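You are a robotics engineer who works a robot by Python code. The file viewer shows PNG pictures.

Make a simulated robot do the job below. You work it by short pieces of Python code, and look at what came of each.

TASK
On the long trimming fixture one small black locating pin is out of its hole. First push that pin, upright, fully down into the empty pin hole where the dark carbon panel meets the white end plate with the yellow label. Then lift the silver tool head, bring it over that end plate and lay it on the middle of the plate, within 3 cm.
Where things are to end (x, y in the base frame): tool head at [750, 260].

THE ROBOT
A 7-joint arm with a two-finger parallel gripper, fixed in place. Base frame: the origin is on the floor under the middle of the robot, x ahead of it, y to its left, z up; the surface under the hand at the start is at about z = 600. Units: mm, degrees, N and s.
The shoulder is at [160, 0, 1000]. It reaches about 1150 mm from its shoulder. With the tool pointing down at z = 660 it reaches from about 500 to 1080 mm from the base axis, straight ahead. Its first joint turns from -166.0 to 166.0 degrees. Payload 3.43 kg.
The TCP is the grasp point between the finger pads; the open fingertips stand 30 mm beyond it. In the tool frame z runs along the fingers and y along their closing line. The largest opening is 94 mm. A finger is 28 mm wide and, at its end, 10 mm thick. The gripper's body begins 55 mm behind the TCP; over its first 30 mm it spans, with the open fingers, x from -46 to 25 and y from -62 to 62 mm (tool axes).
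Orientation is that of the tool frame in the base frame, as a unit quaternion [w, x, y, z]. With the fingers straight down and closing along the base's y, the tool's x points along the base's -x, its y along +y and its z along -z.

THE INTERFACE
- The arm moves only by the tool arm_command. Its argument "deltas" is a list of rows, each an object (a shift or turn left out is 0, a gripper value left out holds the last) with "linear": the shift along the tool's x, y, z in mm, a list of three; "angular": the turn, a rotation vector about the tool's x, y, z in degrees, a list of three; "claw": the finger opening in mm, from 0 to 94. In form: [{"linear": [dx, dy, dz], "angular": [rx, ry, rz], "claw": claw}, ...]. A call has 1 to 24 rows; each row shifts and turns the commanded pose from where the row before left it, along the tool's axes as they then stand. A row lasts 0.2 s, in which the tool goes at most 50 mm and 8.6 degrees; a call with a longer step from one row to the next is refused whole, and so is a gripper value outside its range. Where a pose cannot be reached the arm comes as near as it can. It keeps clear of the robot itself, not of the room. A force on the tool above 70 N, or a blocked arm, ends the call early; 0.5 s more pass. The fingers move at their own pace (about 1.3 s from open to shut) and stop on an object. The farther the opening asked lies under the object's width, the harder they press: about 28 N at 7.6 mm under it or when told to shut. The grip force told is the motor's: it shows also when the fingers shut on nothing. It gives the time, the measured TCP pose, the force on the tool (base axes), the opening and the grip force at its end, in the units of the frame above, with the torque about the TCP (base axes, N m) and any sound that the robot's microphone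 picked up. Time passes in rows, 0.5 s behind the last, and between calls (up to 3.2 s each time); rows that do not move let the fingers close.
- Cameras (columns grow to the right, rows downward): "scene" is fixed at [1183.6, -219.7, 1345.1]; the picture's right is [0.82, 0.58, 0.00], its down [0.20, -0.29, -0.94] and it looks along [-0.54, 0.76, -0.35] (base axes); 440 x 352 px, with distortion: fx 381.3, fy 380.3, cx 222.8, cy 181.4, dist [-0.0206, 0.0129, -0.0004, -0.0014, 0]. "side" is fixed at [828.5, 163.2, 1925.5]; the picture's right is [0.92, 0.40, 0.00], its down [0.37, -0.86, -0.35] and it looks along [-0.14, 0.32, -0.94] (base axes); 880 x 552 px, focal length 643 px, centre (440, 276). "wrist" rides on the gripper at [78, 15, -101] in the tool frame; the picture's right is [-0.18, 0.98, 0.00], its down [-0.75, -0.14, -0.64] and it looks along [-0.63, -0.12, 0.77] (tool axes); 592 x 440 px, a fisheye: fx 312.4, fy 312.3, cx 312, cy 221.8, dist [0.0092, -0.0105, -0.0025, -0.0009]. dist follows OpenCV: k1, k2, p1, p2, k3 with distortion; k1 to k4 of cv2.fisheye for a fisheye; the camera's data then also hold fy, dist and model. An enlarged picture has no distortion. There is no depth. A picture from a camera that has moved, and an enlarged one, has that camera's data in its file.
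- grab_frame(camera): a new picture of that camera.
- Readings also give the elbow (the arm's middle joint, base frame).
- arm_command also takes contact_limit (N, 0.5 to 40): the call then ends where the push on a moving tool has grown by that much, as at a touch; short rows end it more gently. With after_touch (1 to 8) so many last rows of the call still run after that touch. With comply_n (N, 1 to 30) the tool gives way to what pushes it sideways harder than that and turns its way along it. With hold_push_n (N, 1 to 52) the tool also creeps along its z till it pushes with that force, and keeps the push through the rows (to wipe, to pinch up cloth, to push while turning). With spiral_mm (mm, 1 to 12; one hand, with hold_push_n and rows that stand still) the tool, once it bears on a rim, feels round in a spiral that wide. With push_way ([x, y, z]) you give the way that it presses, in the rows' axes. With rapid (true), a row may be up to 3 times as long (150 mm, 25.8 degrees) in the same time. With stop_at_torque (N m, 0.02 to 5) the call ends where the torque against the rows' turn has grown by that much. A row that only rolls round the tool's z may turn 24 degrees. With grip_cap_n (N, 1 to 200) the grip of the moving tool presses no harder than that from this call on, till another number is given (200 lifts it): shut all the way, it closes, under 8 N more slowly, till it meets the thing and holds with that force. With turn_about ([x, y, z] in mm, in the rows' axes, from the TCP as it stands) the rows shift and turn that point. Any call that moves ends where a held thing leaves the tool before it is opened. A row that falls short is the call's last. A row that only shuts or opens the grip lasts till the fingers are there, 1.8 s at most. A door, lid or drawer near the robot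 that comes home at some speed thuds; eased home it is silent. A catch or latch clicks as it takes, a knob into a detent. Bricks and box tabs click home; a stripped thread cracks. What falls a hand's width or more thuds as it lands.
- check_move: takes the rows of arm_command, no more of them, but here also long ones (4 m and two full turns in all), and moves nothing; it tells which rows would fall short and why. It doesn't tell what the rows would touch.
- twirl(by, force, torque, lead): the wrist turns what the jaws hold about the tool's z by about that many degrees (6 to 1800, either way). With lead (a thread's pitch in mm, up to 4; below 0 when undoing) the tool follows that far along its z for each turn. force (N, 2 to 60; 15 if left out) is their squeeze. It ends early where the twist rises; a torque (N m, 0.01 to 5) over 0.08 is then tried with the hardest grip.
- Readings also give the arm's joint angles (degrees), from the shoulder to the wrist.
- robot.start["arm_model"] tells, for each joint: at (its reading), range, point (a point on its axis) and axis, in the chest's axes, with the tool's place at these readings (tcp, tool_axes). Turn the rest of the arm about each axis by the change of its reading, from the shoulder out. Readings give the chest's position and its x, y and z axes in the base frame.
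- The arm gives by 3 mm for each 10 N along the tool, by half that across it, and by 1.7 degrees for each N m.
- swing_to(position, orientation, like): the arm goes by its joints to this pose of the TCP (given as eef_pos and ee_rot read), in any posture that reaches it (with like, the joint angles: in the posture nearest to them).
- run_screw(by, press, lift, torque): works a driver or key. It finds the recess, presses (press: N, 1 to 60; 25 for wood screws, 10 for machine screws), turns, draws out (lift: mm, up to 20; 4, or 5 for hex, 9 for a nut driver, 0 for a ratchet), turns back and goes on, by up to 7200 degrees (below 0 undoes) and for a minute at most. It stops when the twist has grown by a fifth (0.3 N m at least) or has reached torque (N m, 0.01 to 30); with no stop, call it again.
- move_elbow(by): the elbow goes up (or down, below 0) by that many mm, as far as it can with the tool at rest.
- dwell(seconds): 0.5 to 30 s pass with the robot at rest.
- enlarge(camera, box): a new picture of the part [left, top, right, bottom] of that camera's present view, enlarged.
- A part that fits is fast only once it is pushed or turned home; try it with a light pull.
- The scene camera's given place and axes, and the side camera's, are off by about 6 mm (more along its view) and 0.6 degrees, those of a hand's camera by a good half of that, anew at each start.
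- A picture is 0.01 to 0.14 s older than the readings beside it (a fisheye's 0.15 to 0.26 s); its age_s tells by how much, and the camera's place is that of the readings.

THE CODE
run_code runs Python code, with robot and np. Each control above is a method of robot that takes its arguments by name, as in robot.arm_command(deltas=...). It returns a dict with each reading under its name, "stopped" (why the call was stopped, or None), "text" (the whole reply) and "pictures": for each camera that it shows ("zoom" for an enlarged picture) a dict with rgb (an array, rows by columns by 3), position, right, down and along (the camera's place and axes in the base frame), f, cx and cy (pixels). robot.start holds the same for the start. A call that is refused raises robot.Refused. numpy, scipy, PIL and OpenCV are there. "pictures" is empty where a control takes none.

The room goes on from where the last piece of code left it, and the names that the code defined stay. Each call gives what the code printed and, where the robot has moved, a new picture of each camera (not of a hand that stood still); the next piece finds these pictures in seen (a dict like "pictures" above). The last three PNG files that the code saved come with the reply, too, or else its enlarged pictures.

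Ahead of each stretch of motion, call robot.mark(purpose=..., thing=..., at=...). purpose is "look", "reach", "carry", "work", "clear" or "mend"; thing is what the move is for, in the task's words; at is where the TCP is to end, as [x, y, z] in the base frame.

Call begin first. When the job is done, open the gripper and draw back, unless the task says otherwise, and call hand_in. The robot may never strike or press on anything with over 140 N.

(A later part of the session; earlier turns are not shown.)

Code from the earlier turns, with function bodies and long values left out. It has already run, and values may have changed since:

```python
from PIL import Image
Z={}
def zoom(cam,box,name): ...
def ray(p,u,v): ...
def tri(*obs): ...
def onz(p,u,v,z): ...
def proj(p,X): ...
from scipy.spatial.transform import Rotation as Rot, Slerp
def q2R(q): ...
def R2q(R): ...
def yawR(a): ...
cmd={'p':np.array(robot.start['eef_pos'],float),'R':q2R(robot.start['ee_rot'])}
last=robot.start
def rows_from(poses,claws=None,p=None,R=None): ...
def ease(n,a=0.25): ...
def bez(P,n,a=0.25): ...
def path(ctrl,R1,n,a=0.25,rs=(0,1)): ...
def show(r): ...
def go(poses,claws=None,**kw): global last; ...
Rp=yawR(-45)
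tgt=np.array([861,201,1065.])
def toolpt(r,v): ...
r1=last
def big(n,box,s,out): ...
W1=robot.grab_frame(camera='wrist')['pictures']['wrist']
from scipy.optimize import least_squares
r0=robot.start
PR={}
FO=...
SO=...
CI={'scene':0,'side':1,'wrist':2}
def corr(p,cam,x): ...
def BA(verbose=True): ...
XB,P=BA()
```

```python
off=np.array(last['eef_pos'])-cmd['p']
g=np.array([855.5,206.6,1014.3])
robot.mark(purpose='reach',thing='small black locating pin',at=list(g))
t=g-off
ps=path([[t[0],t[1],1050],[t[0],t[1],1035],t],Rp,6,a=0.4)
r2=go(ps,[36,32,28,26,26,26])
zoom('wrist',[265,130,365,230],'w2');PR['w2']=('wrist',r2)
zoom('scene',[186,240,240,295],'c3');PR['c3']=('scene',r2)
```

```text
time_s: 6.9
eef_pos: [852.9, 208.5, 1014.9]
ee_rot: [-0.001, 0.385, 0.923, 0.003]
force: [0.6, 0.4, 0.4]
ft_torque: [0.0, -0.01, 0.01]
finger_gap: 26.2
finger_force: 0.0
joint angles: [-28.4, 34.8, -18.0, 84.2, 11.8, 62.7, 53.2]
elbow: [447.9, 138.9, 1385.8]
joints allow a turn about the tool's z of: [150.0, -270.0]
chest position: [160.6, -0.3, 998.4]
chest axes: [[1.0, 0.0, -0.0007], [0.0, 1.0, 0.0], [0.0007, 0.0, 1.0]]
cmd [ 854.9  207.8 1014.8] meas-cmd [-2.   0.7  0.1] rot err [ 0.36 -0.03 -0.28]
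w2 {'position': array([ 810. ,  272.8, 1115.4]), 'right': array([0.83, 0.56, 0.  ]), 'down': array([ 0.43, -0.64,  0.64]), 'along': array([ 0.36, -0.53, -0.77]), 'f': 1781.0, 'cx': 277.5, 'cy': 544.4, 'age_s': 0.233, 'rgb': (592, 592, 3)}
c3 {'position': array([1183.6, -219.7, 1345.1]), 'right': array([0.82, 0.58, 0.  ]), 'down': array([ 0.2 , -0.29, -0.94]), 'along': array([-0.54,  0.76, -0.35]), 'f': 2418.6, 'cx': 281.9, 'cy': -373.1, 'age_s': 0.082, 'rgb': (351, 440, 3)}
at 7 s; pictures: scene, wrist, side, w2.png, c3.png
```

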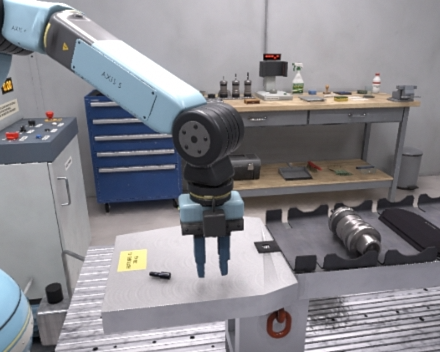

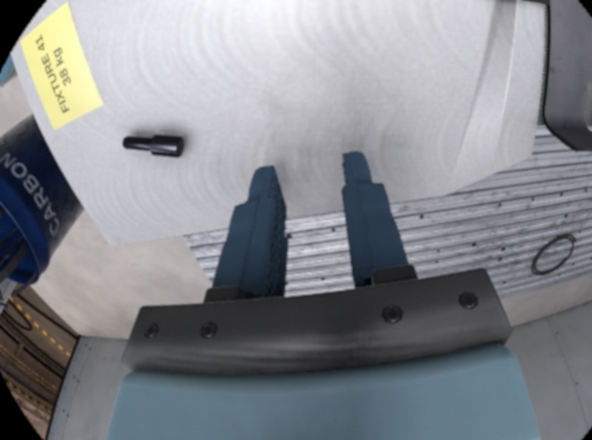

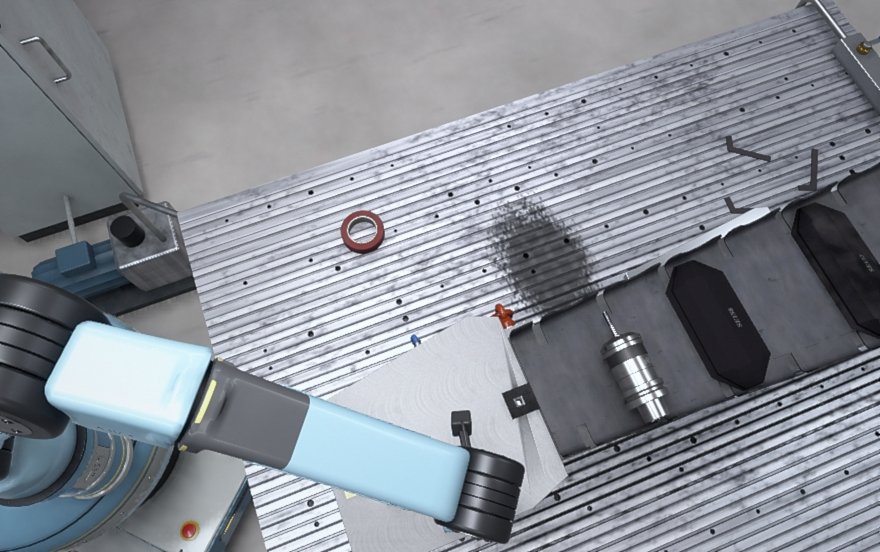

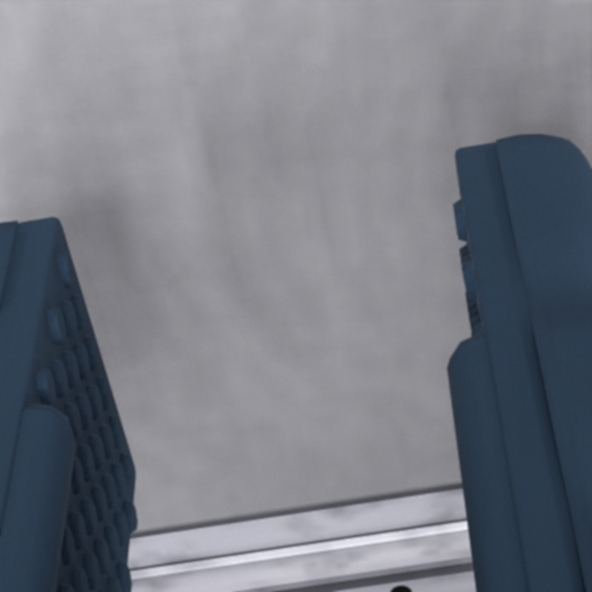

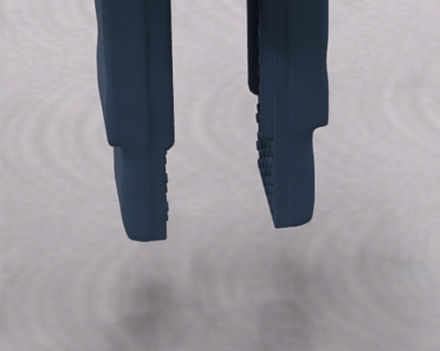

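```python
zoom('wrist',[110,110,200,180],'w2pin');PR['w2pin']=('wrist',r2)
zoom('scene',[138,256,182,292],'c3pin');PR['c3pin']=('scene',r2)
Z['W2']=robot.grab_frame(camera='wrist')['pictures']['wrist'];PR['W2']=('wrist',r2)
print(rows_from(ps,[36,32,28,26,26,26],p=tgt,R=Rp))
```

```text
w2pin {'position': array([ 810. ,  272.8, 1115.4]), 'right': array([0.83, 0.56, 0.  ]), 'down': array([ 0.43, -0.64,  0.64]), 'along': array([ 0.36, -0.53, -0.77]), 'f': 1412.7, 'cx': 1123.9, 'cy': 706.4, 'age_s': 0.233, 'rgb': (592, 592, 3)}
c3pin {'position': array([1183.6, -219.7, 1345.1]), 'right': array([0.82, 0.58, 0.  ]), 'down': array([ 0.2 , -0.29, -0.94]), 'along': array([-0.54,  0.76, -0.35]), 'f': 3680.9, 'cx': 826.6, 'cy': -722.6, 'age_s': 0.082, 'rgb': (351, 440, 3)}
[{'linear': [1.884961055109354, 0.10228470841682642, 3.3438469366158188], 'angular': [0.0, 0.0, 0.0], 'claw': 36.0}, {'linear': [3.771479064110899, 0.20465390270364087, 9.17413244516797], 'angular': [0.0, 0.0, 0.0], 'claw': 32.0}, {'linear': [2.484461361807351, 0.13481573281120585, 11.834073486294983], 'angular': [0.0, 0.0, 0.0], 'claw': 28.0}, {'linear': [0.8530149841519408, 0.04628763479888295, 12.073913357386573], 'angular': [0.0, 0.0, 0.0], 'claw': 26.0}, {'linear': [0.12532177818009785, 0.006800406568012604, 9.933418304955467], 'angular': [0.0, 0.0, 0.0], 'claw': 26.0}, {'linear': [0.002439233946824465, 0.0001323615319857633, 3.840615469579234], 'angular': [0.0, 0.0, 0.0], 'claw': 26.0}]
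at 7 s; pictures: w2pin.png, c3pin.png
```

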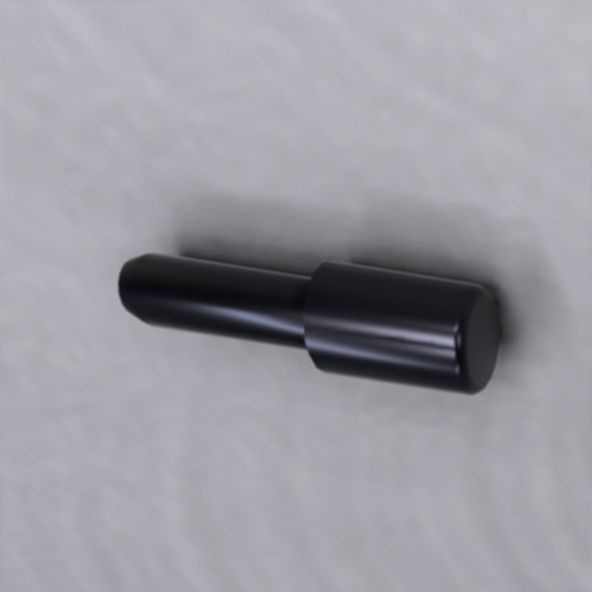

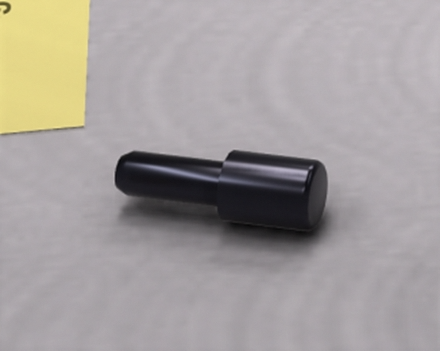

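```python
def CC(n): return corr(Z[n],PR[n][0],XB)
print('head end',tri((CC('w2pin'),482,339),(CC('c3pin'),317,197)))
print('tip end',tri((CC('w2pin'),133,287),(CC('c3pin'),123,173)))
print('shoulder',tri((CC('w2pin'),320,315),(CC('c3pin'),227,186)))
for n,pts in (('w2pin',[(482,339),(133,287),(320,315)]),('c3pin',[(317,197),(123,173),(227,186)])):
    print(n,[onz(CC(n),*p,965.7) for p in pts])
# fingers check
for n in ('w2','c3'):
    print(n,[proj(CC(n),toolpt(r2,[sx*13.33,sy*(13.1+.7),29.93])) for sx in (1,-1) for sy in (-1,1)])
# standing pin dims
cp=CC('c_pin')
for z in (996.8,979,978,977,960,959.5): print(z,proj(cp,[855.48,206.56,z]))
d=robot.dwell(seconds=0.5);print(d['text'])
zoom('wrist',[110,110,200,180],'w2pinb');PR['w2pinb']=('wrist',d)
```

```text
head end (array([786.57, 177.51, 965.89]), [0.01, 0.01])
tip end (array([753.47, 162.56, 966.21]), [0.05, 0.05])
shoulder (array([771.13, 170.57, 966.05]), [0.18, 0.18])
w2pin [array([786.55, 177.39, 965.7 ]), array([753.25, 162.14, 965.7 ]), array([770.88, 170.2 , 965.7 ])]
c3pin [array([786.35, 177.7 , 965.7 ]), array([752.96, 163.06, 965.7 ]), array([770.98, 170.92, 965.7 ])]
w2 [array([ 90.21, 194.26]), array([429.66, 137.39]), array([163.43, 453.52]), array([468.02, 407.97])]
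c3 [array([154.47, 174.69]), array([257.29, 164.77]), array([165.95, 232.99]), array([272.78, 222.3 ])]
996.8 [222.13  98.23]
979 [223.49 187.65]
978 [223.57 192.62]
977 [223.64 197.59]
960 [224.92 281.17]
959.5 [224.95 283.61]
time_s: 7.4
eef_pos: [853.0, 208.4, 1014.9]
ee_rot: [-0.002, 0.385, 0.923, 0.002]
force: [-0.8, 0.1, -0.4]
mean force: [0.11, -0.18, 0.17]
ft_torque: [-0.02, -0.02, 0.0]
finger_gap: 26.3
finger_force: 0.0
joint angles: [-28.4, 34.8, -18.0, 84.2, 11.8, 62.7, 53.2]
elbow: [447.9, 138.9, 1385.8]
chest position: [160.6, -0.2, 998.4]
chest axes: [[1.0, 0.0, -0.0007], [0.0, 1.0, 0.0], [0.0007, 0.0, 1.0]]
w2pinb {'position': array([ 810.1,  272.8, 1115.4]), 'right': array([0.83, 0.56, 0.  ]), 'down': array([ 0.43, -0.64,  0.64]), 'along': array([ 0.36, -0.53, -0.77]), 'f': 1412.7, 'cx': 1123.9, 'cy': 706.4, 'age_s': 0.21, 'rgb': (592, 592, 3)}
at 7 s; pictures: scene, wrist, side, w2pinb.png
```

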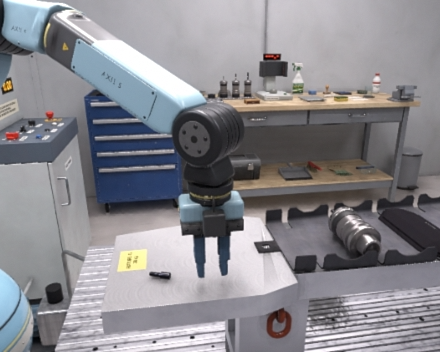

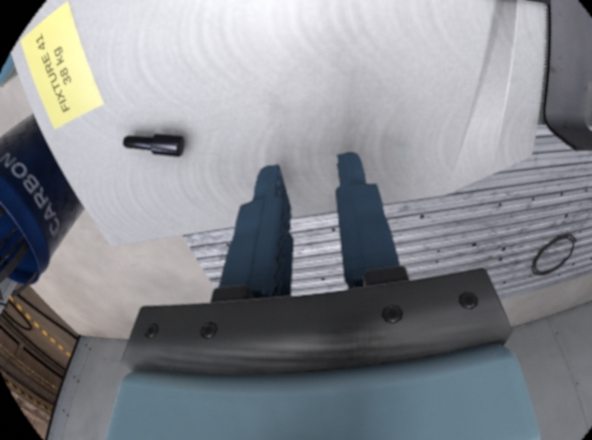

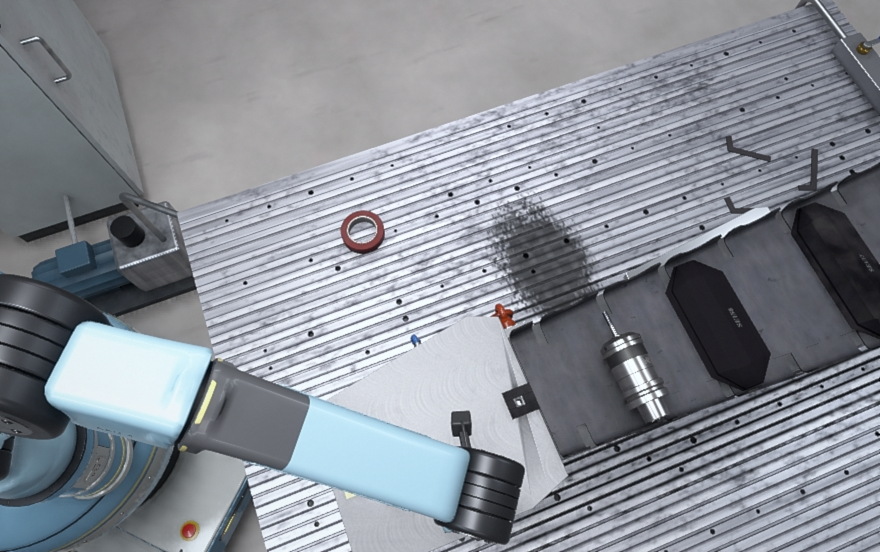

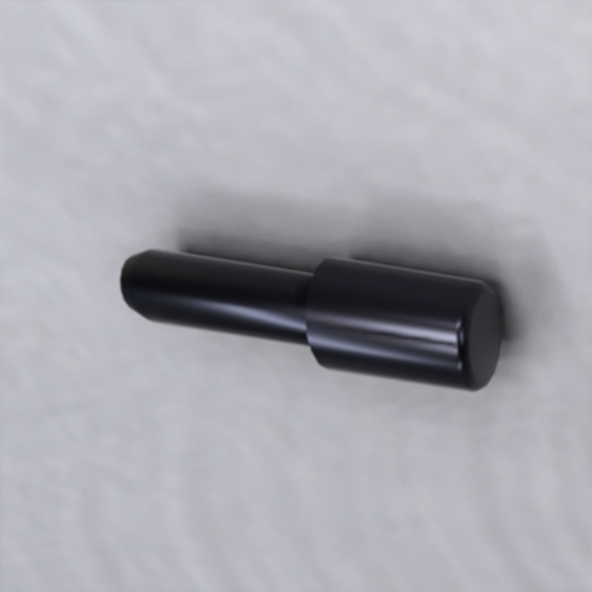

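```python
H=np.array([786.57,177.51,965.9]);T=np.array([753.47,162.56,965.9])
u=(T-H)/np.linalg.norm(T-H);UP=np.array([0,0,1.])
def frame(x,z): 
    x=x/np.linalg.norm(x);z=z/np.linalg.norm(z);return Rot.from_matrix(np.stack([x,np.cross(z,x),z],1))
def pickpose(th,h=4.5,clear=4.6):
    s,c=np.sin(np.radians(th)),np.cos(np.radians(th))
    R=frame(c*u+s*UP,s*u-c*UP)
    corner=H+h*u-clear*UP
    return corner-R.apply([-13.33,0,29.93]),R
def insR(th,az):
    s,c=np.sin(np.radians(th)),np.cos(np.radians(th))
    d=np.array([np.cos(np.radians(az)),np.sin(np.radians(az)),0])
    return frame(-c*UP-s*d,-s*UP+c*d)
# own model of the arm
AM=robot.start['arm_model'];chest=np.array(robot.start['chest position'])
def fk(q):
    Rr=Rot.identity();t=np.zeros(3);pts=[]
    for a,p,ax,qi in zip(AM['at'],AM['point'],AM['axis'],q):
        p=np.array(p);ax=np.array(ax)/np.linalg.norm(ax);Ri=Rot.from_rotvec(np.radians(qi-a)*ax)
        pts.append(Rr.apply(p)+t+chest)
        t=t+Rr.apply(p-Ri.apply(p));Rr=Rr*Ri
    return Rr.apply(AM['tcp'])+t+chest,Rr*Rot.from_matrix(np.array(AM['tool_axes']).T),pts
print(fk(last['joint angles'])[0],last['eef_pos'])
def ik(p,R,q0,w=0.02):
    lo,hi=np.array(AM['range']).T
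    def f(q):
        pp,RR,_=fk(q);return np.concatenate([pp-p,5*np.degrees((RR*R.inv()).as_rotvec()),w*(q-q0)])
    s=least_squares(f,np.clip(q0,lo+.01,hi-.01),bounds=(lo,hi));return s.x,np.linalg.norm(s.fun[:6])
q=np.array(last['joint angles'])
for th in (45,42,38):
    p,R=pickpose(th)
    rows=rows_from([(p+[0,0,40],R),(p,R)])
    print(th,p,ik(p,R,q),robot.check_move(deltas=rows)['text'])
    for az in (0,-20,-45):
        Ri=insR(th,az);pi=np.array([866.8,366.3,965])-Ri.apply([13.33,0,30])
        print('   ins',az,ik(pi,Ri,q))
```

```text
[ 852.77  207.51 1016.6 ] [852.9, 208.5, 1014.9]
45 [793.17 180.49 991.89] (array([-18.91,  46.95,  -2.62,  71.46,  -3.87, 106.27,  -7.53]), np.float64(0.008436895420401708)) every row is in reach
   ins 0 (array([-61.47,  37.89, -39.4 ,  99.2 , -10.09,  11.54,  45.83]), np.float64(0.011732553647569822))
   ins -20 (array([-67.83,  44.83, -47.75,  92.38, -11.62,  27.12,  66.84]), np.float64(0.010975281554579615))
   ins -45 (array([-64.98,  50.55, -45.99,  79.9 , -13.3 ,  51.15,  87.17]), np.float64(0.007765291965309529))
42 [791.69 179.82 992.46] (array([-18.99,  45.44,  -2.84,  73.31,  -3.46, 102.96,  -7.57]), np.float64(0.007924134778261021)) every row is in reach
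   ins 0 (array([-65.38,  39.62, -44.41, 100.76,  -7.06,   7.87,  45.01]), np.float64(0.012451777066584527))
   ins -20 (array([-71.25,  47.19, -52.52,  93.56,  -9.8 ,  24.68,  67.1 ]), np.float64(0.011524380084467944))
   ins -45 (array([-66.95,  52.03, -48.56,  80.42, -14.17,  50.44,  88.55]), np.float64(0.008211667853694031))
38 [789.69 178.92 993.09] (array([-19.07,  43.42,  -3.09,  75.84,  -2.95,  98.48,  -7.64]), np.float64(0.007300618202998382)) every row is in reach
   ins 0 (array([-69.77,  42.19, -50.08, 102.71,  -2.44,   3.18,  43.41]), np.float64(0.012878906015926743))
   ins -20 (array([-75.32,  50.83, -58.47,  95.02,  -6.62,  21.61,  66.95]), np.float64(0.011892779578762154))
   ins -45 (array([-69.47,  54.26, -52.02,  81.04, -15.05,  49.55,  90.25]), np.float64(0.008745054674887173))
at 7 s; pictures: scene, wrist, side
```

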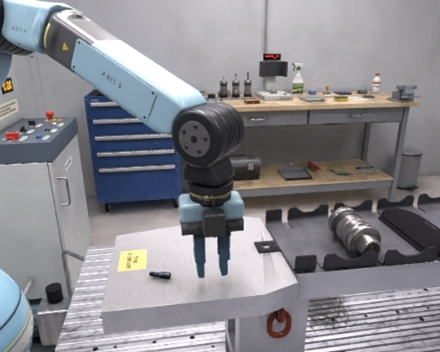

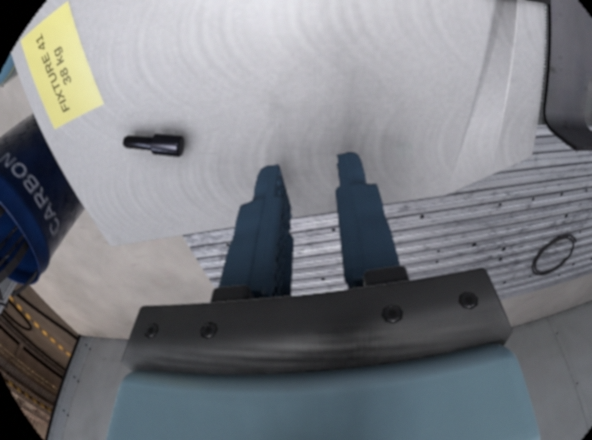

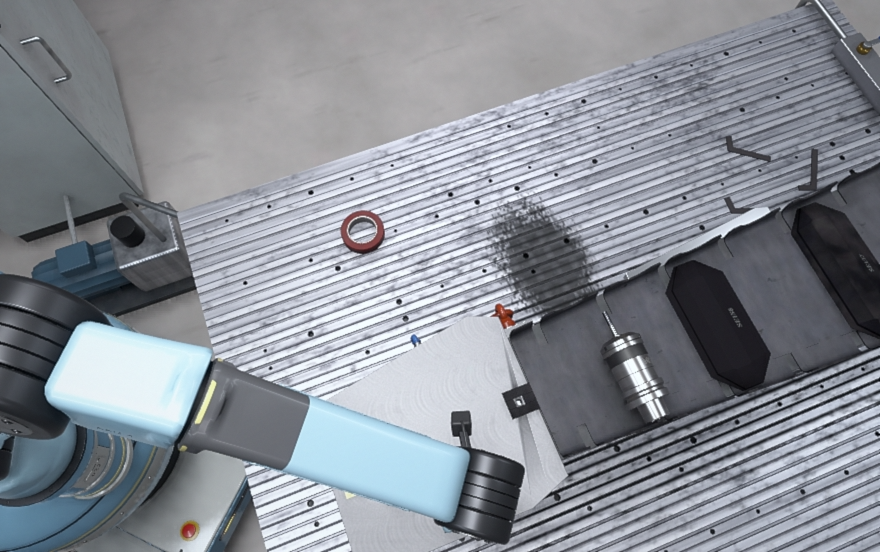

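```python
pg,Rg=pickpose(45)
robot.mark(purpose='mend',thing='small black locating pin (fallen on its side)',at=list(pg))
pre=pg+[0,0,25]
ps=path([[845,204,1050],pre+[0,0,35],pre],Rg,16,a=0.3)
cl=[40]+[None]*15
rows=rows_from(ps,cl);print(max(np.linalg.norm(r['angular']) for r in rows),robot.check_move(deltas=rows)['text'])
r3=go(ps,cl)
zoom('wrist',[250,100,380,230],'w3');PR['w3']=('wrist',r3)
zoom('scene',[135,235,205,291],'c4');PR['c4']=('scene',r3)
```

```text
6.479894416945191 every row is in reach
time_s: 11.1
eef_pos: [793.1, 180.2, 1018.2]
ee_rot: [-0.376, -0.195, 0.902, -0.08]
force: [-0.6, 0.2, 0.5]
ft_torque: [0.02, 0.01, 0.0]
finger_gap: 40.6
finger_force: 0.0
joint angles: [-19.0, 45.6, -2.9, 70.2, -3.9, 109.1, -8.0]
elbow: [524.2, 125.2, 1319.8]
joints allow a turn about the tool's z of: [210.0, -190.0]
chest position: [160.7, -0.3, 998.4]
chest axes: [[1.0, 0.0, -0.0008], [0.0, 1.0, 0.0], [0.0008, 0.0, 1.0]]
cmd [ 793.17  180.49 1016.89] meas-cmd [-0.07 -0.29  1.31] rot err [0.03 0.26 0.04]
w3 {'position': array([ 803.9,  200.5, 1143.5]), 'right': array([-0.29,  0.95, -0.13]), 'down': array([ 0.96,  0.28, -0.08]), 'along': array([-0.04, -0.15, -0.99]), 'f': 1330.4, 'cx': 281.6, 'cy': 555.5, 'age_s': 0.221, 'rgb': (592, 592, 3)}
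c4 {'position': array([1183.6, -219.7, 1345.1]), 'right': array([0.82, 0.58, 0.  ]), 'down': array([ 0.2 , -0.29, -0.94]), 'along': array([-0.54,  0.76, -0.35]), 'f': 2371.8, 'cx': 548.7, 'cy': -334.6, 'age_s': 0.104, 'rgb': (351, 440, 3)}
at 11 s; pictures: scene, wrist, side, w3.png, c4.png
```

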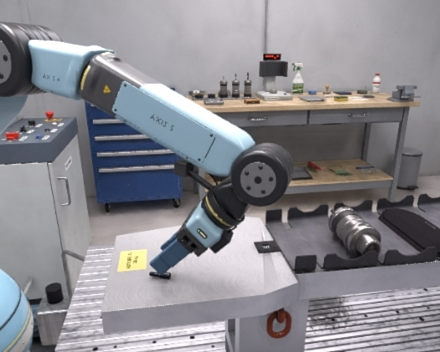

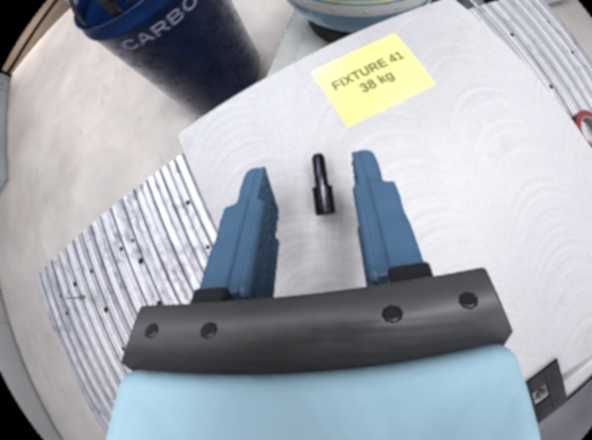

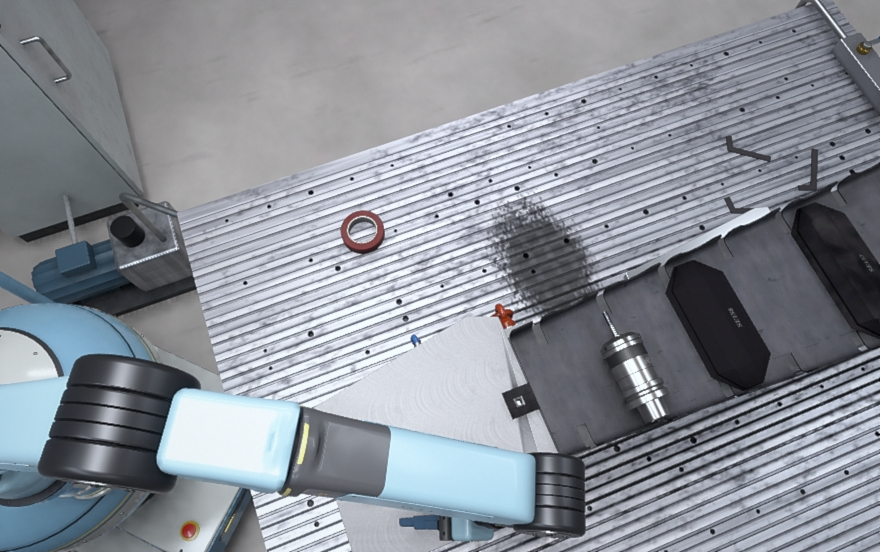

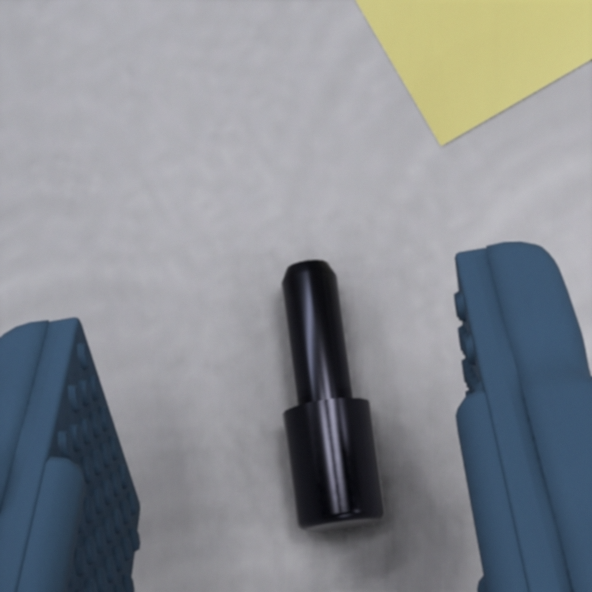

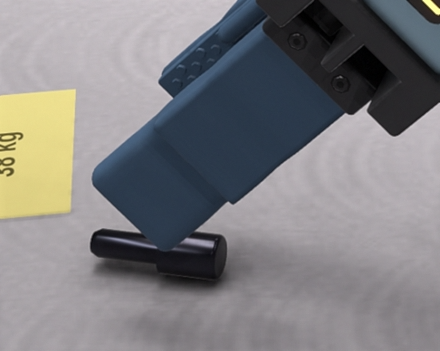

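```python
Z['W3']=robot.grab_frame(camera='wrist')['pictures']['wrist'];PR['W3']=('wrist',r3)
w=CC('w3')
print('label corner',proj(w,P['l3']),'seen 442,146')
a=onz(w,307,262,965.9);b=onz(w,341,521,965.9);c=onz(w,327,405,965.9)
print(a,b,c,np.degrees(np.arctan2(*(b-a)[[1,0]])),np.linalg.norm(b-a))
print('pred',proj(w,T),proj(w,H))
print('head width',np.linalg.norm(onz(w,284,412,965.9)-onz(w,369,400,965.9)),'shaft',np.linalg.norm(onz(w,297,400,965.9)-onz(w,352,393,965.9)))
print('fingers wrist',[proj(w,toolpt(r3,[sx*13.33,sy*(20.3+.7),29.93])) for sx in (1,-1) for sy in (-1,1)])
print('fingers scene',[proj(CC('c4'),toolpt(r3,[sx*13.33,sy,29.93])) for sx in (1,-1) for sy in (-30,-21,21)])
print('pin scene',proj(CC('c4'),H),proj(CC('c4'),T))
```

```text
label corner [442.94 139.7 ] seen 442,146
[752.77 162.82 965.9 ] [786.09 177.61 965.9 ] [771.29 171.22 965.9 ] 23.9436541434678 36.44986892891759
pred [303.91 266.15] [339.39 524.07]
head width 11.776146743006622 shaft 7.614594949572236
fingers wrist [array([ 87.04, 300.2 ]), array([471.36, 234.46]), array([147.5 , 491.55]), array([492.58, 438.77])]
fingers scene [array([ 87.35, 181.5 ]), array([100.18, 162.76]), array([155.83,  81.48]), array([160.89, 251.69]), array([172.69, 232.11]), array([223.85, 147.2 ])]
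pin scene [220.29 258.06] [ 95.16 243.45]
at 11 s; pictures: none, as the robot has not moved
```

```python
for n in ['w_grip0','w1','w2','w2pinb','w3']:
    p=Z[n];r=PR[n][1];R=q2R(r['ee_rot'])
    B=np.stack([p['right'],p['down'],p['along']],1)
    with np.printoptions(precision=4):
        print(n,R.inv().apply(p['position']-np.array(r['eef_pos'])),R.inv().apply(p['along']),R.inv().apply(p['right']),r['ee_rot'], 'fk-meas',fk(r['joint angles'])[0]-r['eef_pos'])
```

```text
w_grip0 [ 77.2  15.  -99.8] [-0.6304 -0.1195  0.767 ] [-0.1855  0.9826  0.0007] [0.0, 0.0, 1.0, 0.0] fk-meas [-0.5051 -0.7841  1.5825]
w1 [  77.885    16.4849 -100.8789] [-0.6301 -0.1189  0.7672] [-0.1833  0.9831  0.0018] [-0.001, 0.384, 0.923, 0.001] fk-meas [-0.9916  0.7705  2.3673]
w2 [  76.2927   15.2346 -100.1124] [-0.6317 -0.116   0.7663] [-0.1812  0.9834 -0.0006] [-0.001, 0.385, 0.923, 0.003] fk-meas [-0.1265 -0.9899  1.7004]
w2pinb [  76.4715   15.0426 -100.0692] [-0.6325 -0.1144  0.7661] [-0.1812  0.9834 -0.0028] [-0.002, 0.385, 0.923, 0.002] fk-meas [-0.2265 -0.8899  1.7004]
w3 [  76.1077   14.3345 -101.1482] [-0.6302 -0.1169  0.7675] [-0.184   0.9829 -0.0012] [-0.376, -0.195, 0.902, -0.08] fk-meas [-0.3112 -0.4251  2.3619]
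at 11 s; pictures: none, as the robot has not moved
```

```python
al=np.array([-0.6304,-0.1195,0.767]);al/=np.linalg.norm(al);ri=np.array([-0.1855,0.9826,0.0007]);ri-=al*(ri@al);ri/=np.linalg.norm(ri)
Bm=np.stack([ri,np.cross(al,ri),al],1);mm=np.array([78,15,-101.])
def hand(r):
    p=r['pictures']['wrist'];B=np.stack([p['right'],p['down'],p['along']],1)
    R=Rot.from_matrix(B@Bm.T);return p['position']-R.apply(mm),R
def toolpt(r,v):
    p,R=hand(r);return p+R.apply(v)
for r,c in ((r0,[346.1,575.5,1238.6]),(r1,tgt),(r2,t),(r3,pre)): print(hand(r)[0],hand(r)[0]-c,np.array(r['eef_pos'])-c)
FO+=[('w3',1,-1,78,318,2),('w3',1,1,456,254,2),('w3',-1,-1,140,503,5)]
SO['l3']+=[('w3',442,146,1.5),('c4',72,212,1.5),('c3pin',85,126,2)]
SO['l2']+=[('c4',76,89,1.5)]
SO['hd']=[('w2pin',482,339,3),('c3pin',317,197,2),('w3',341,521,3)]
SO['tp']=[('w2pin',130,286,4),('c3pin',121,173,3),('w3',307,262,3)]
zoom('wrist',[300,20,445,140],'w3lab');PR['w3lab']=('wrist',r3)
zoom('wrist',[500,340,592,432],'w3hole');PR['w3hole']=('wrist',r3)
XB,P=BA()
```

```text
[ 346.9  575.5 1237.4] [ 0.8 -0.  -1.2] [0. 0. 0.]
Traceback (most recent call last):
  File "code19", line 8, in <module>
    for r,c in ((r0,[346.1,575.5,1238.6]),(r1,tgt),(r2,t),(r3,pre)): print(hand(r)[0],hand(r)[0]-c,np.array(r['eef_pos'])-c)
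                                                                           ~~~~^^^
  File "code19", line 4, in hand
    p=r['pictures']['wrist'];B=np.stack([p['right'],p['down'],p['along']],1)
      ~~~~~~~~~~~~~^^^^^^^^^
KeyError: 'wrist'
at 11 s; pictures: none, as the robot has not moved
```

```python
print(r1['pictures'].keys())
r1['pictures']['wrist']=Z['W1'];r2['pictures']['wrist']=Z['W2'];r3['pictures']['wrist']=Z['W3'];d['pictures']['wrist']=Z['w2pinb']
for r,c in ((r0,[346.1,575.5,1238.6]),(r1,tgt),(r2,t),(r3,pre)): print(hand(r)[0],hand(r)[0]-c,np.array(r['eef_pos'])-c)
FO+=[('w3',1,-1,78,318,2),('w3',1,1,456,254,2),('w3',-1,-1,140,503,5)]
SO['l3']+=[('w3',442,146,1.5),('c4',72,212,1.5),('c3pin',85,126,2)]
SO['l2']+=[('c4',76,89,1.5)]
SO['hd']=[('w2pin',482,339,3),('c3pin',317,197,2),('w3',341,521,3)]
SO['tp']=[('w2pin',130,286,4),('c3pin',121,173,3),('w3',307,262,3)]
zoom('wrist',[300,20,445,140],'w3lab');PR['w3lab']=('wrist',r3)
zoom('wrist',[500,340,592,432],'w3hole');PR['w3hole']=('wrist',r3)
XB,P=BA()
```

```text
dict_keys([])
[ 346.9  575.5 1237.4] [ 0.8 -0.  -1.2] [0. 0. 0.]
[ 862.76  200.83 1064.35] [ 1.76 -0.17 -0.65] [ 0.6 -1.2 -0.5]
[ 854.71  207.64 1014.08] [-0.19 -0.16 -0.72] [-2.   0.7  0.1]
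[ 794.5   180.46 1016.93] [ 1.33 -0.03  0.04] [-0.07 -0.29  1.31]
w3lab {'position': array([ 803.9,  200.5, 1143.5]), 'right': array([-0.29,  0.95, -0.13]), 'down': array([ 0.96,  0.28, -0.08]), 'along': array([-0.04, -0.15, -0.99]), 'f': 1018.5, 'cx': 45.3, 'cy': 847.1, 'age_s': 0.221, 'rgb': (592, 592, 3)}
w3hole {'position': array([ 803.9,  200.5, 1143.5]), 'right': array([-0.29,  0.95, -0.13]), 'down': array([ 0.96,  0.28, -0.08]), 'along': array([-0.04, -0.15, -0.99]), 'f': 350.9, 'cx': -160.7, 'cy': -160.7, 'age_s': 0.221, 'rgb': (592, 592, 3)}
('w1L', 1, -1, array([0.56, 1.  ]))
('w1L', -1, -1, array([ 0.3 , -2.23]))
('w1R', 1, 1, array([0.11, 0.27]))
('c2b', -1, -1, array([2.11, 0.23]))
('c2b', -1, 1, array([-0.25,  0.3 ]))
('c2b', 1, 1, array([1.71, 6.05]))
('w_grip0', 1, -1, array([-0.06, -0.54]))
('w_grip0', -1, -1, array([0.06, 1.58]))
('w_grip0', 1, 1, array([ 0.68, -1.69]))
('w_grip0', -1, 1, array([1.42, 1.6 ]))
('s_grip0', -1, 1, array([-1.81,  1.25]))
('s_grip0', -1, -1, array([-0.47,  1.47]))
('c_grip0', -1, -1, array([-1.95,  2.05]))
('w3', 1, -1, array([-0.46,  0.49]))
('w3', 1, 1, array([ 0.79, -0.61]))
('w3', -1, -1, array([-0.51,  3.42]))
('pin', 'c_pin', array([-1.15, -0.03]))
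('pin', 's_pin', array([0.46, 0.02]))
('pin', 'w1pin', array([ 0.42, -0.12]))
('l1', 's_plate', array([-0.25, -0.02]))
('l1', 'w1lab', array([-0.07,  0.01]))
('l1', 'c_plate', array([0.47, 0.48]))
('l2', 's_plate', array([-0.49, -0.85]))
('l2', 'w1lab', array([0.64, 0.45]))
('l2', 'c_plate', array([0.68, 0.02]))
('l2', 'c4', array([-0.6 , -0.33]))
('l3', 's_plate', array([ 0.5 , -1.19]))
('l3', 'w1lab', array([ 1.42, -0.27]))
('l3', 'c_plate', array([ 0.32, -0.44]))
('l3', 'w3', array([-0.46, -0.49]))
('l3', 'c4', array([-0.84,  0.28]))
('l3', 'c3pin', array([0.49, 0.13]))
('l4', 's_plate', array([ 0.15, -0.01]))
('l4', 'w1lab', array([ 0.64, -0.47]))
('l4', 'c_plate', array([-0.87, -0.15]))
('p1', 's_plate', array([0.13, 1.43]))
('p1', 'w1cor', array([-0.75, -1.79]))
('p1', 'c_plate', array([ 0.7 , -0.99]))
('p2', 's_plate', array([-0.17,  0.1 ]))
('p2', 'c_plate', array([ 0.3, -0.1]))
('p3', 'W1', array([0.14, 0.44]))
('p3', 'c_plate', array([-0.08, -0.58]))
('d0', 'c_hole', array([-0.39, -0.4 ]))
('d0', 's_hole', array([0.57, 0.17]))
('d1', 'c_hole', array([-1.  , -0.52]))
('d1', 's_hole', array([1.38, 0.17]))
('d2', 'c_hole', array([-0.65,  0.42]))
('d2', 's_hole', array([ 0.83, -0.39]))
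('d3', 'c_hole', array([-0.57, -0.13]))
('d3', 's_hole', array([ 0.8 , -0.03]))
('d4', 'c_hole', array([0.07, 0.51]))
('d4', 's_hole', array([-0.15, -0.31]))
('d5', 'c_hole', array([-0.15,  0.34]))
('d5', 's_hole', array([ 0.16, -0.25]))
('d6', 'c_hole', array([ 3.04, -0.13]))
('d6', 's_hole', array([-3.42,  0.4 ]))
('d7', 'c_hole', array([ 1.67, -0.15]))
('d7', 's_hole', array([-2.09,  0.36]))
('hd', 'w2pin', array([-0.82, -2.91]))
('hd', 'c3pin', array([-0.49, -0.57]))
('hd', 'w3', array([-3.9 ,  5.73]))
('tp', 'w2pin', array([-1.39, -4.89]))
('tp', 'c3pin', array([-0.35, -1.21]))
('tp', 'w3', array([-4.19,  2.97]))
cams [[ 1.3  -1.49  1.57  0.21 -0.28  0.16]
 [-1.09 -0.86  4.49  0.36 -0.02 -0.34]
 [-0.79 -3.84 -2.26 -0.21 -0.01  0.15]] fing [ 13.39   0.66  28.83 960.71 963.17] [0.23 0.12 0.61 0.83 1.1 ] cost 21.516460661680394
pin [856.44 207.53 997.88] [0.21 0.24 0.69]
l1 [645.36 191.   960.76] [0.69 0.52 0.9 ]
l2 [680.8  226.32 960.73] [0.61 0.46 0.89]
l3 [730.4  177.06 960.73] [0.45 0.32 0.82]
l4 [694.92 141.8  960.75] [0.58 0.58 0.88]
p1 [969.33 297.16 960.72] [0.73 0.75 0.88]
p2 [588.03 228.67 960.7 ] [0.84 0.74 0.91]
p3 [758.58  57.73 960.59] [0.89 0.92 0.88]
d0 [839.19 367.92 963.15] [0.48 0.51 1.11]
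d1 [870.71 399.72 963.14] [0.55 0.56 1.12]
d2 [900.39 370.04 963.18] [0.52 0.52 1.11]
d3 [868.59 338.48 963.16] [0.47 0.48 1.1 ]
d4 [858.6  367.35 963.19] [0.49 0.51 1.11]
d5 [867.97 376.67 963.18] [0.5  0.52 1.11]
d6 [876.8  367.1  963.17] [0.63 0.55 1.11]
d7 [867.61 357.67 963.17] [0.52 0.51 1.11]
hd [787.24 178.84 966.9 ] [0.39 0.43 0.82]
tp [753.66 164.   967.11] [0.54 0.56 0.99]
at 11 s; pictures: w3lab.png, w3hole.png
```

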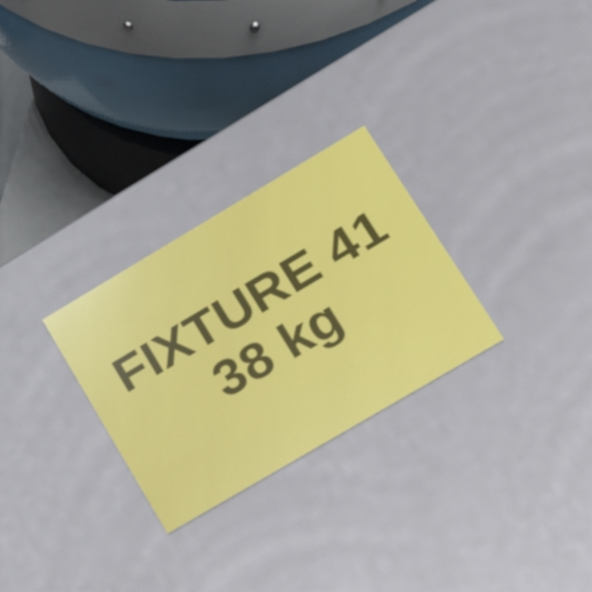

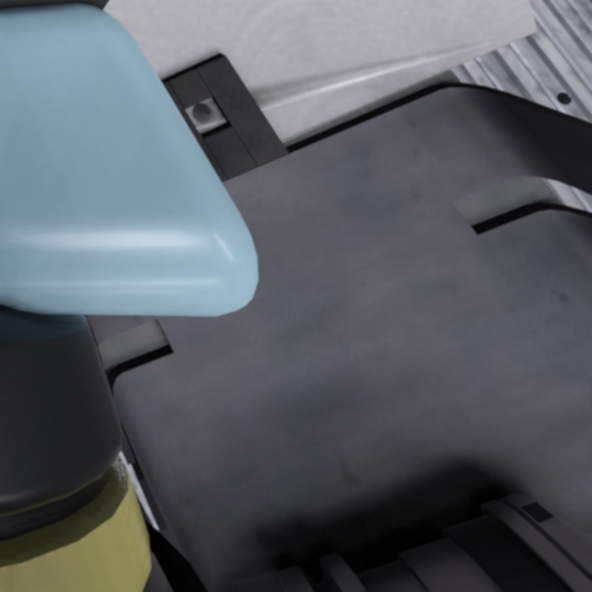

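```python
SO['l1']+=[('w3lab',365,125,1.5)];SO['l2']+=[('w3lab',504,340,1.5)];SO['l3']+=[('w3lab',168,534,1.5)];SO['l4']+=[('w3lab',42,320,1.5)]
SO['d0']+=[('w3hole',222,53,2)];SO['d1']+=[('w3hole',289,152,2)]
XB,P=BA(False)
w=CC('w3');zp=XB[21]
a=onz(w,307,262,zp+6);b=onz(w,341,521,zp+6);print(a,b)
H=b;u=(a-b)/np.linalg.norm(a-b)
pg,Rg=pickpose(45,h=4.5,clear=5.0);print(pg,np.degrees((Rg*cmd['R'].inv()).as_rotvec()))
hp,hR=hand(r3);print('hand',hp,'cmd',cmd['p'],np.degrees((hR*cmd['R'].inv()).as_rotvec()))
```

```text
cams [[ 2.01 -2.16  1.81  0.11 -0.31  0.31]
 [-0.5  -0.57  5.07  0.37 -0.06 -0.34]
 [-1.4  -4.72 -3.42 -0.5   0.19  0.26]] fing [ 13.59   0.82  29.16 960.29 961.91] [0.21 0.11 0.5  0.78 0.91] cost 27.250436933623774
pin [856.47 207.64 997.38] [0.21 0.24 0.56]
l1 [645.39 191.29 960.32] [0.69 0.41 0.85]
l2 [680.72 226.48 960.24] [0.59 0.4  0.84]
l3 [730.08 177.25 960.26] [0.39 0.29 0.76]
l4 [694.97 142.05 960.31] [0.54 0.41 0.83]
p1 [969.45 297.72 960.34] [0.89 0.83 0.86]
p2 [587.98 228.72 960.29] [0.85 0.73 0.87]
p3 [758.4   57.64 960.24] [0.84 0.85 0.82]
d0 [839.04 368.12 961.87] [0.5  0.51 0.92]
d1 [870.55 400.05 961.86] [0.55 0.55 0.93]
d2 [900.32 370.32 961.92] [0.53 0.51 0.92]
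d3 [868.49 338.76 961.92] [0.48 0.47 0.91]
d4 [858.51 367.63 961.94] [0.5  0.51 0.92]
d5 [867.88 376.95 961.92] [0.52 0.52 0.92]
d6 [876.72 367.38 961.92] [0.65 0.54 0.92]
d7 [867.52 357.95 961.92] [0.54 0.51 0.92]
hd [786.91 178.88 966.44] [0.36 0.43 0.76]
tp [753.25 164.09 966.76] [0.49 0.54 0.97]
[752.69 164.39 966.29] [786.28 179.18 966.29]
[792.9  182.1  991.88] [-0.   -0.   -0.54]
hand [ 794.5   180.46 1016.93] cmd [ 793.17  180.49 1016.89] [0.15 0.34 0.01]
at 11 s; pictures: none, as the robot has not moved
```

```python
robot.mark(purpose='mend',thing='small black locating pin (fallen on its side)',at=list(pg))
t=pg-[1.0,0,0]
s=cmd['p'].copy()
fr=[0.14,0.34,0.53,0.70,0.83,0.92,0.97,1.0]
ps=[(np.array([*(s+(t-s)*min(1,f*2))[:2],s[2]+(t[2]-s[2])*f]),Rg) for f in fr]
r4=go(ps,contact_limit=6)
def wz(box,name,r):
    p=zoom('wrist',box,name);PR[name]=('wrist',r);r['pictures']['wrist']=p;return p
def cz(box,name,r):
    p=zoom('scene',box,name);PR[name]=('scene',r);return p
wz([250,110,380,240],'w4',r4);cz([135,245,195,293],'c5',r4)
print(hand(r4)[0],hand(r4)[0]-pg)
```

```text
time_s: 13.0
eef_pos: [791.3, 181.9, 993.5]
ee_rot: [-0.377, -0.19, 0.903, -0.078]
force: [-0.9, 0.5, -1.1]
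ft_torque: [0.0, -0.05, -0.03]
finger_gap: 40.6
finger_force: 0.1
joint angles: [-19.1, 46.7, -2.9, 71.6, -3.4, 106.7, -7.3]
elbow: [531.6, 126.6, 1311.4]
joints allow a turn about the tool's z of: [210.0, -190.0]
chest position: [160.8, -0.2, 998.4]
chest axes: [[1.0, 0.0, -0.0009], [0.0, 1.0, -0.0001], [0.0009, 0.0001, 1.0]]
cmd [791.9  182.1  991.88] meas-cmd [-0.6  -0.2   1.62] rot err [ 0.01  0.32 -0.06]
w4 {'position': array([ 802.1,  201.7, 1118.4]), 'right': array([-0.28,  0.95, -0.13]), 'down': array([ 0.96,  0.27, -0.08]), 'along': array([-0.04, -0.15, -0.99]), 'f': 1342.5, 'cx': 281.7, 'cy': 510.8, 'age_s': 0.207, 'rgb': (592, 592, 3)}
c5 {'position': array([1183.6, -219.7, 1345.1]), 'right': array([0.82, 0.58, 0.  ]), 'down': array([ 0.2 , -0.29, -0.94]), 'along': array([-0.54,  0.76, -0.35]), 'f': 2762.3, 'cx': 639.0, 'cy': -462.0, 'age_s': 0.123, 'rgb': (351, 440, 3)}
[792.67 181.59 991.84] [-0.23 -0.5  -0.03]
at 13 s; pictures: scene, wrist, side, w4.png, c5.png
```

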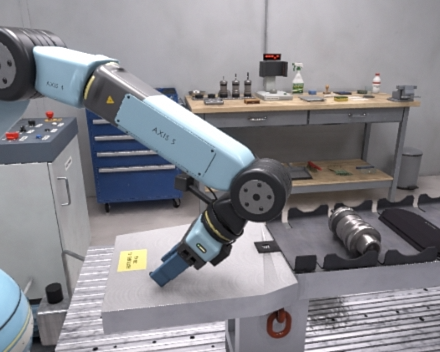

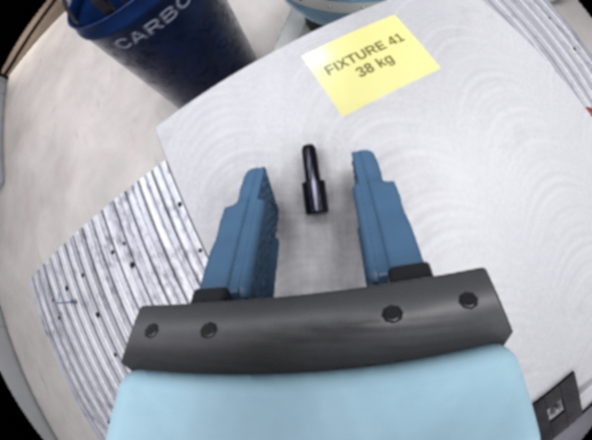

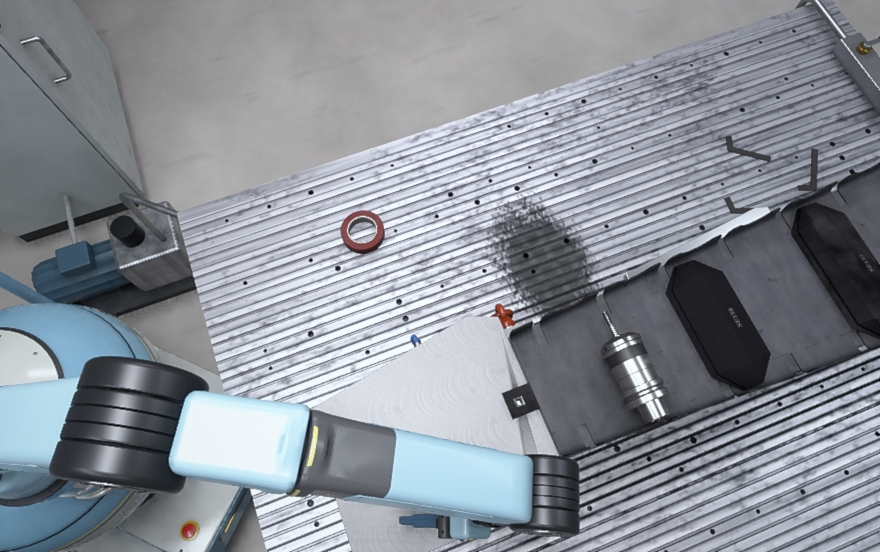

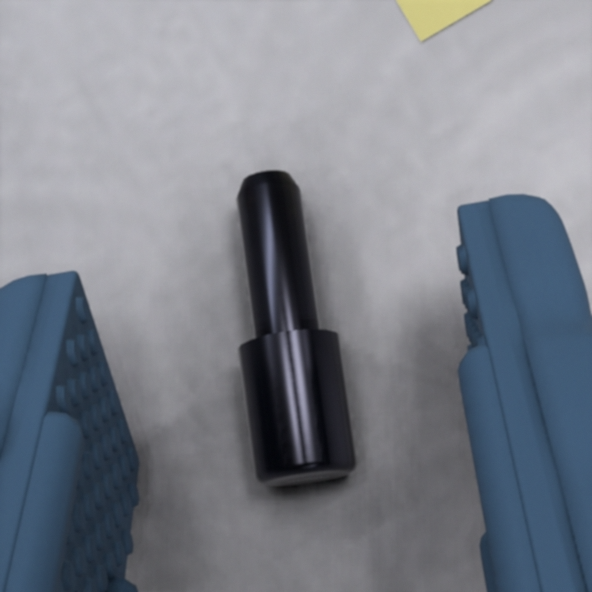

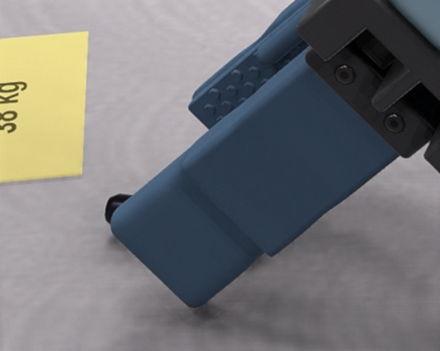

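```python
t=cmd['p']+[0,0.3,-0.7]
r5=go([(t,Rg),(t,Rg),(t,Rg)],[None,0,None])
wz([250,110,380,240],'w5',r5);cz([135,245,195,293],'c6',r5)
print(hand(r5)[0],hand(r5)[0]-pg)
```

```text
time_s: 14.3
eef_pos: [791.6, 182.1, 991.2]
ee_rot: [-0.373, -0.192, 0.904, -0.078]
force: [-0.2, -0.1, 0.2]
mean force: [-0.09, 0.11, 0.14]
ft_torque: [0.03, -0.02, -0.04]
finger_gap: 11.0
finger_force: 27.8
joint angles: [-19.0, 46.6, -2.8, 71.8, -3.3, 106.2, -7.2]
elbow: [531.6, 126.6, 1311.4]
joints allow a turn about the tool's z of: [210.0, -190.0]
chest position: [160.7, -0.2, 998.4]
chest axes: [[1.0, 0.0, -0.0008], [0.0, 1.0, 0.0], [0.0008, 0.0, 1.0]]
cmd [791.9  182.4  991.18] meas-cmd [-0.3  -0.3   0.02] rot err [ 0.19 -0.12  0.16]
w5 {'position': array([ 801.8,  202.9, 1117.7]), 'right': array([-0.28,  0.95, -0.13]), 'down': array([ 0.96,  0.27, -0.08]), 'along': array([-0.04, -0.14, -0.99]), 'f': 1342.5, 'cx': 281.7, 'cy': 510.8, 'age_s': 0.208, 'rgb': (592, 592, 3)}
c6 {'position': array([1183.6, -219.7, 1345.1]), 'right': array([0.82, 0.58, 0.  ]), 'down': array([ 0.2 , -0.29, -0.94]), 'along': array([-0.54,  0.76, -0.35]), 'f': 2762.3, 'cx': 639.0, 'cy': -462.0, 'age_s': 0.091, 'rgb': (351, 440, 3)}
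[793.01 183.34 991.01] [ 0.11  1.25 -0.87]
at 14 s; pictures: scene, wrist, side, w5.png, c6.png
```

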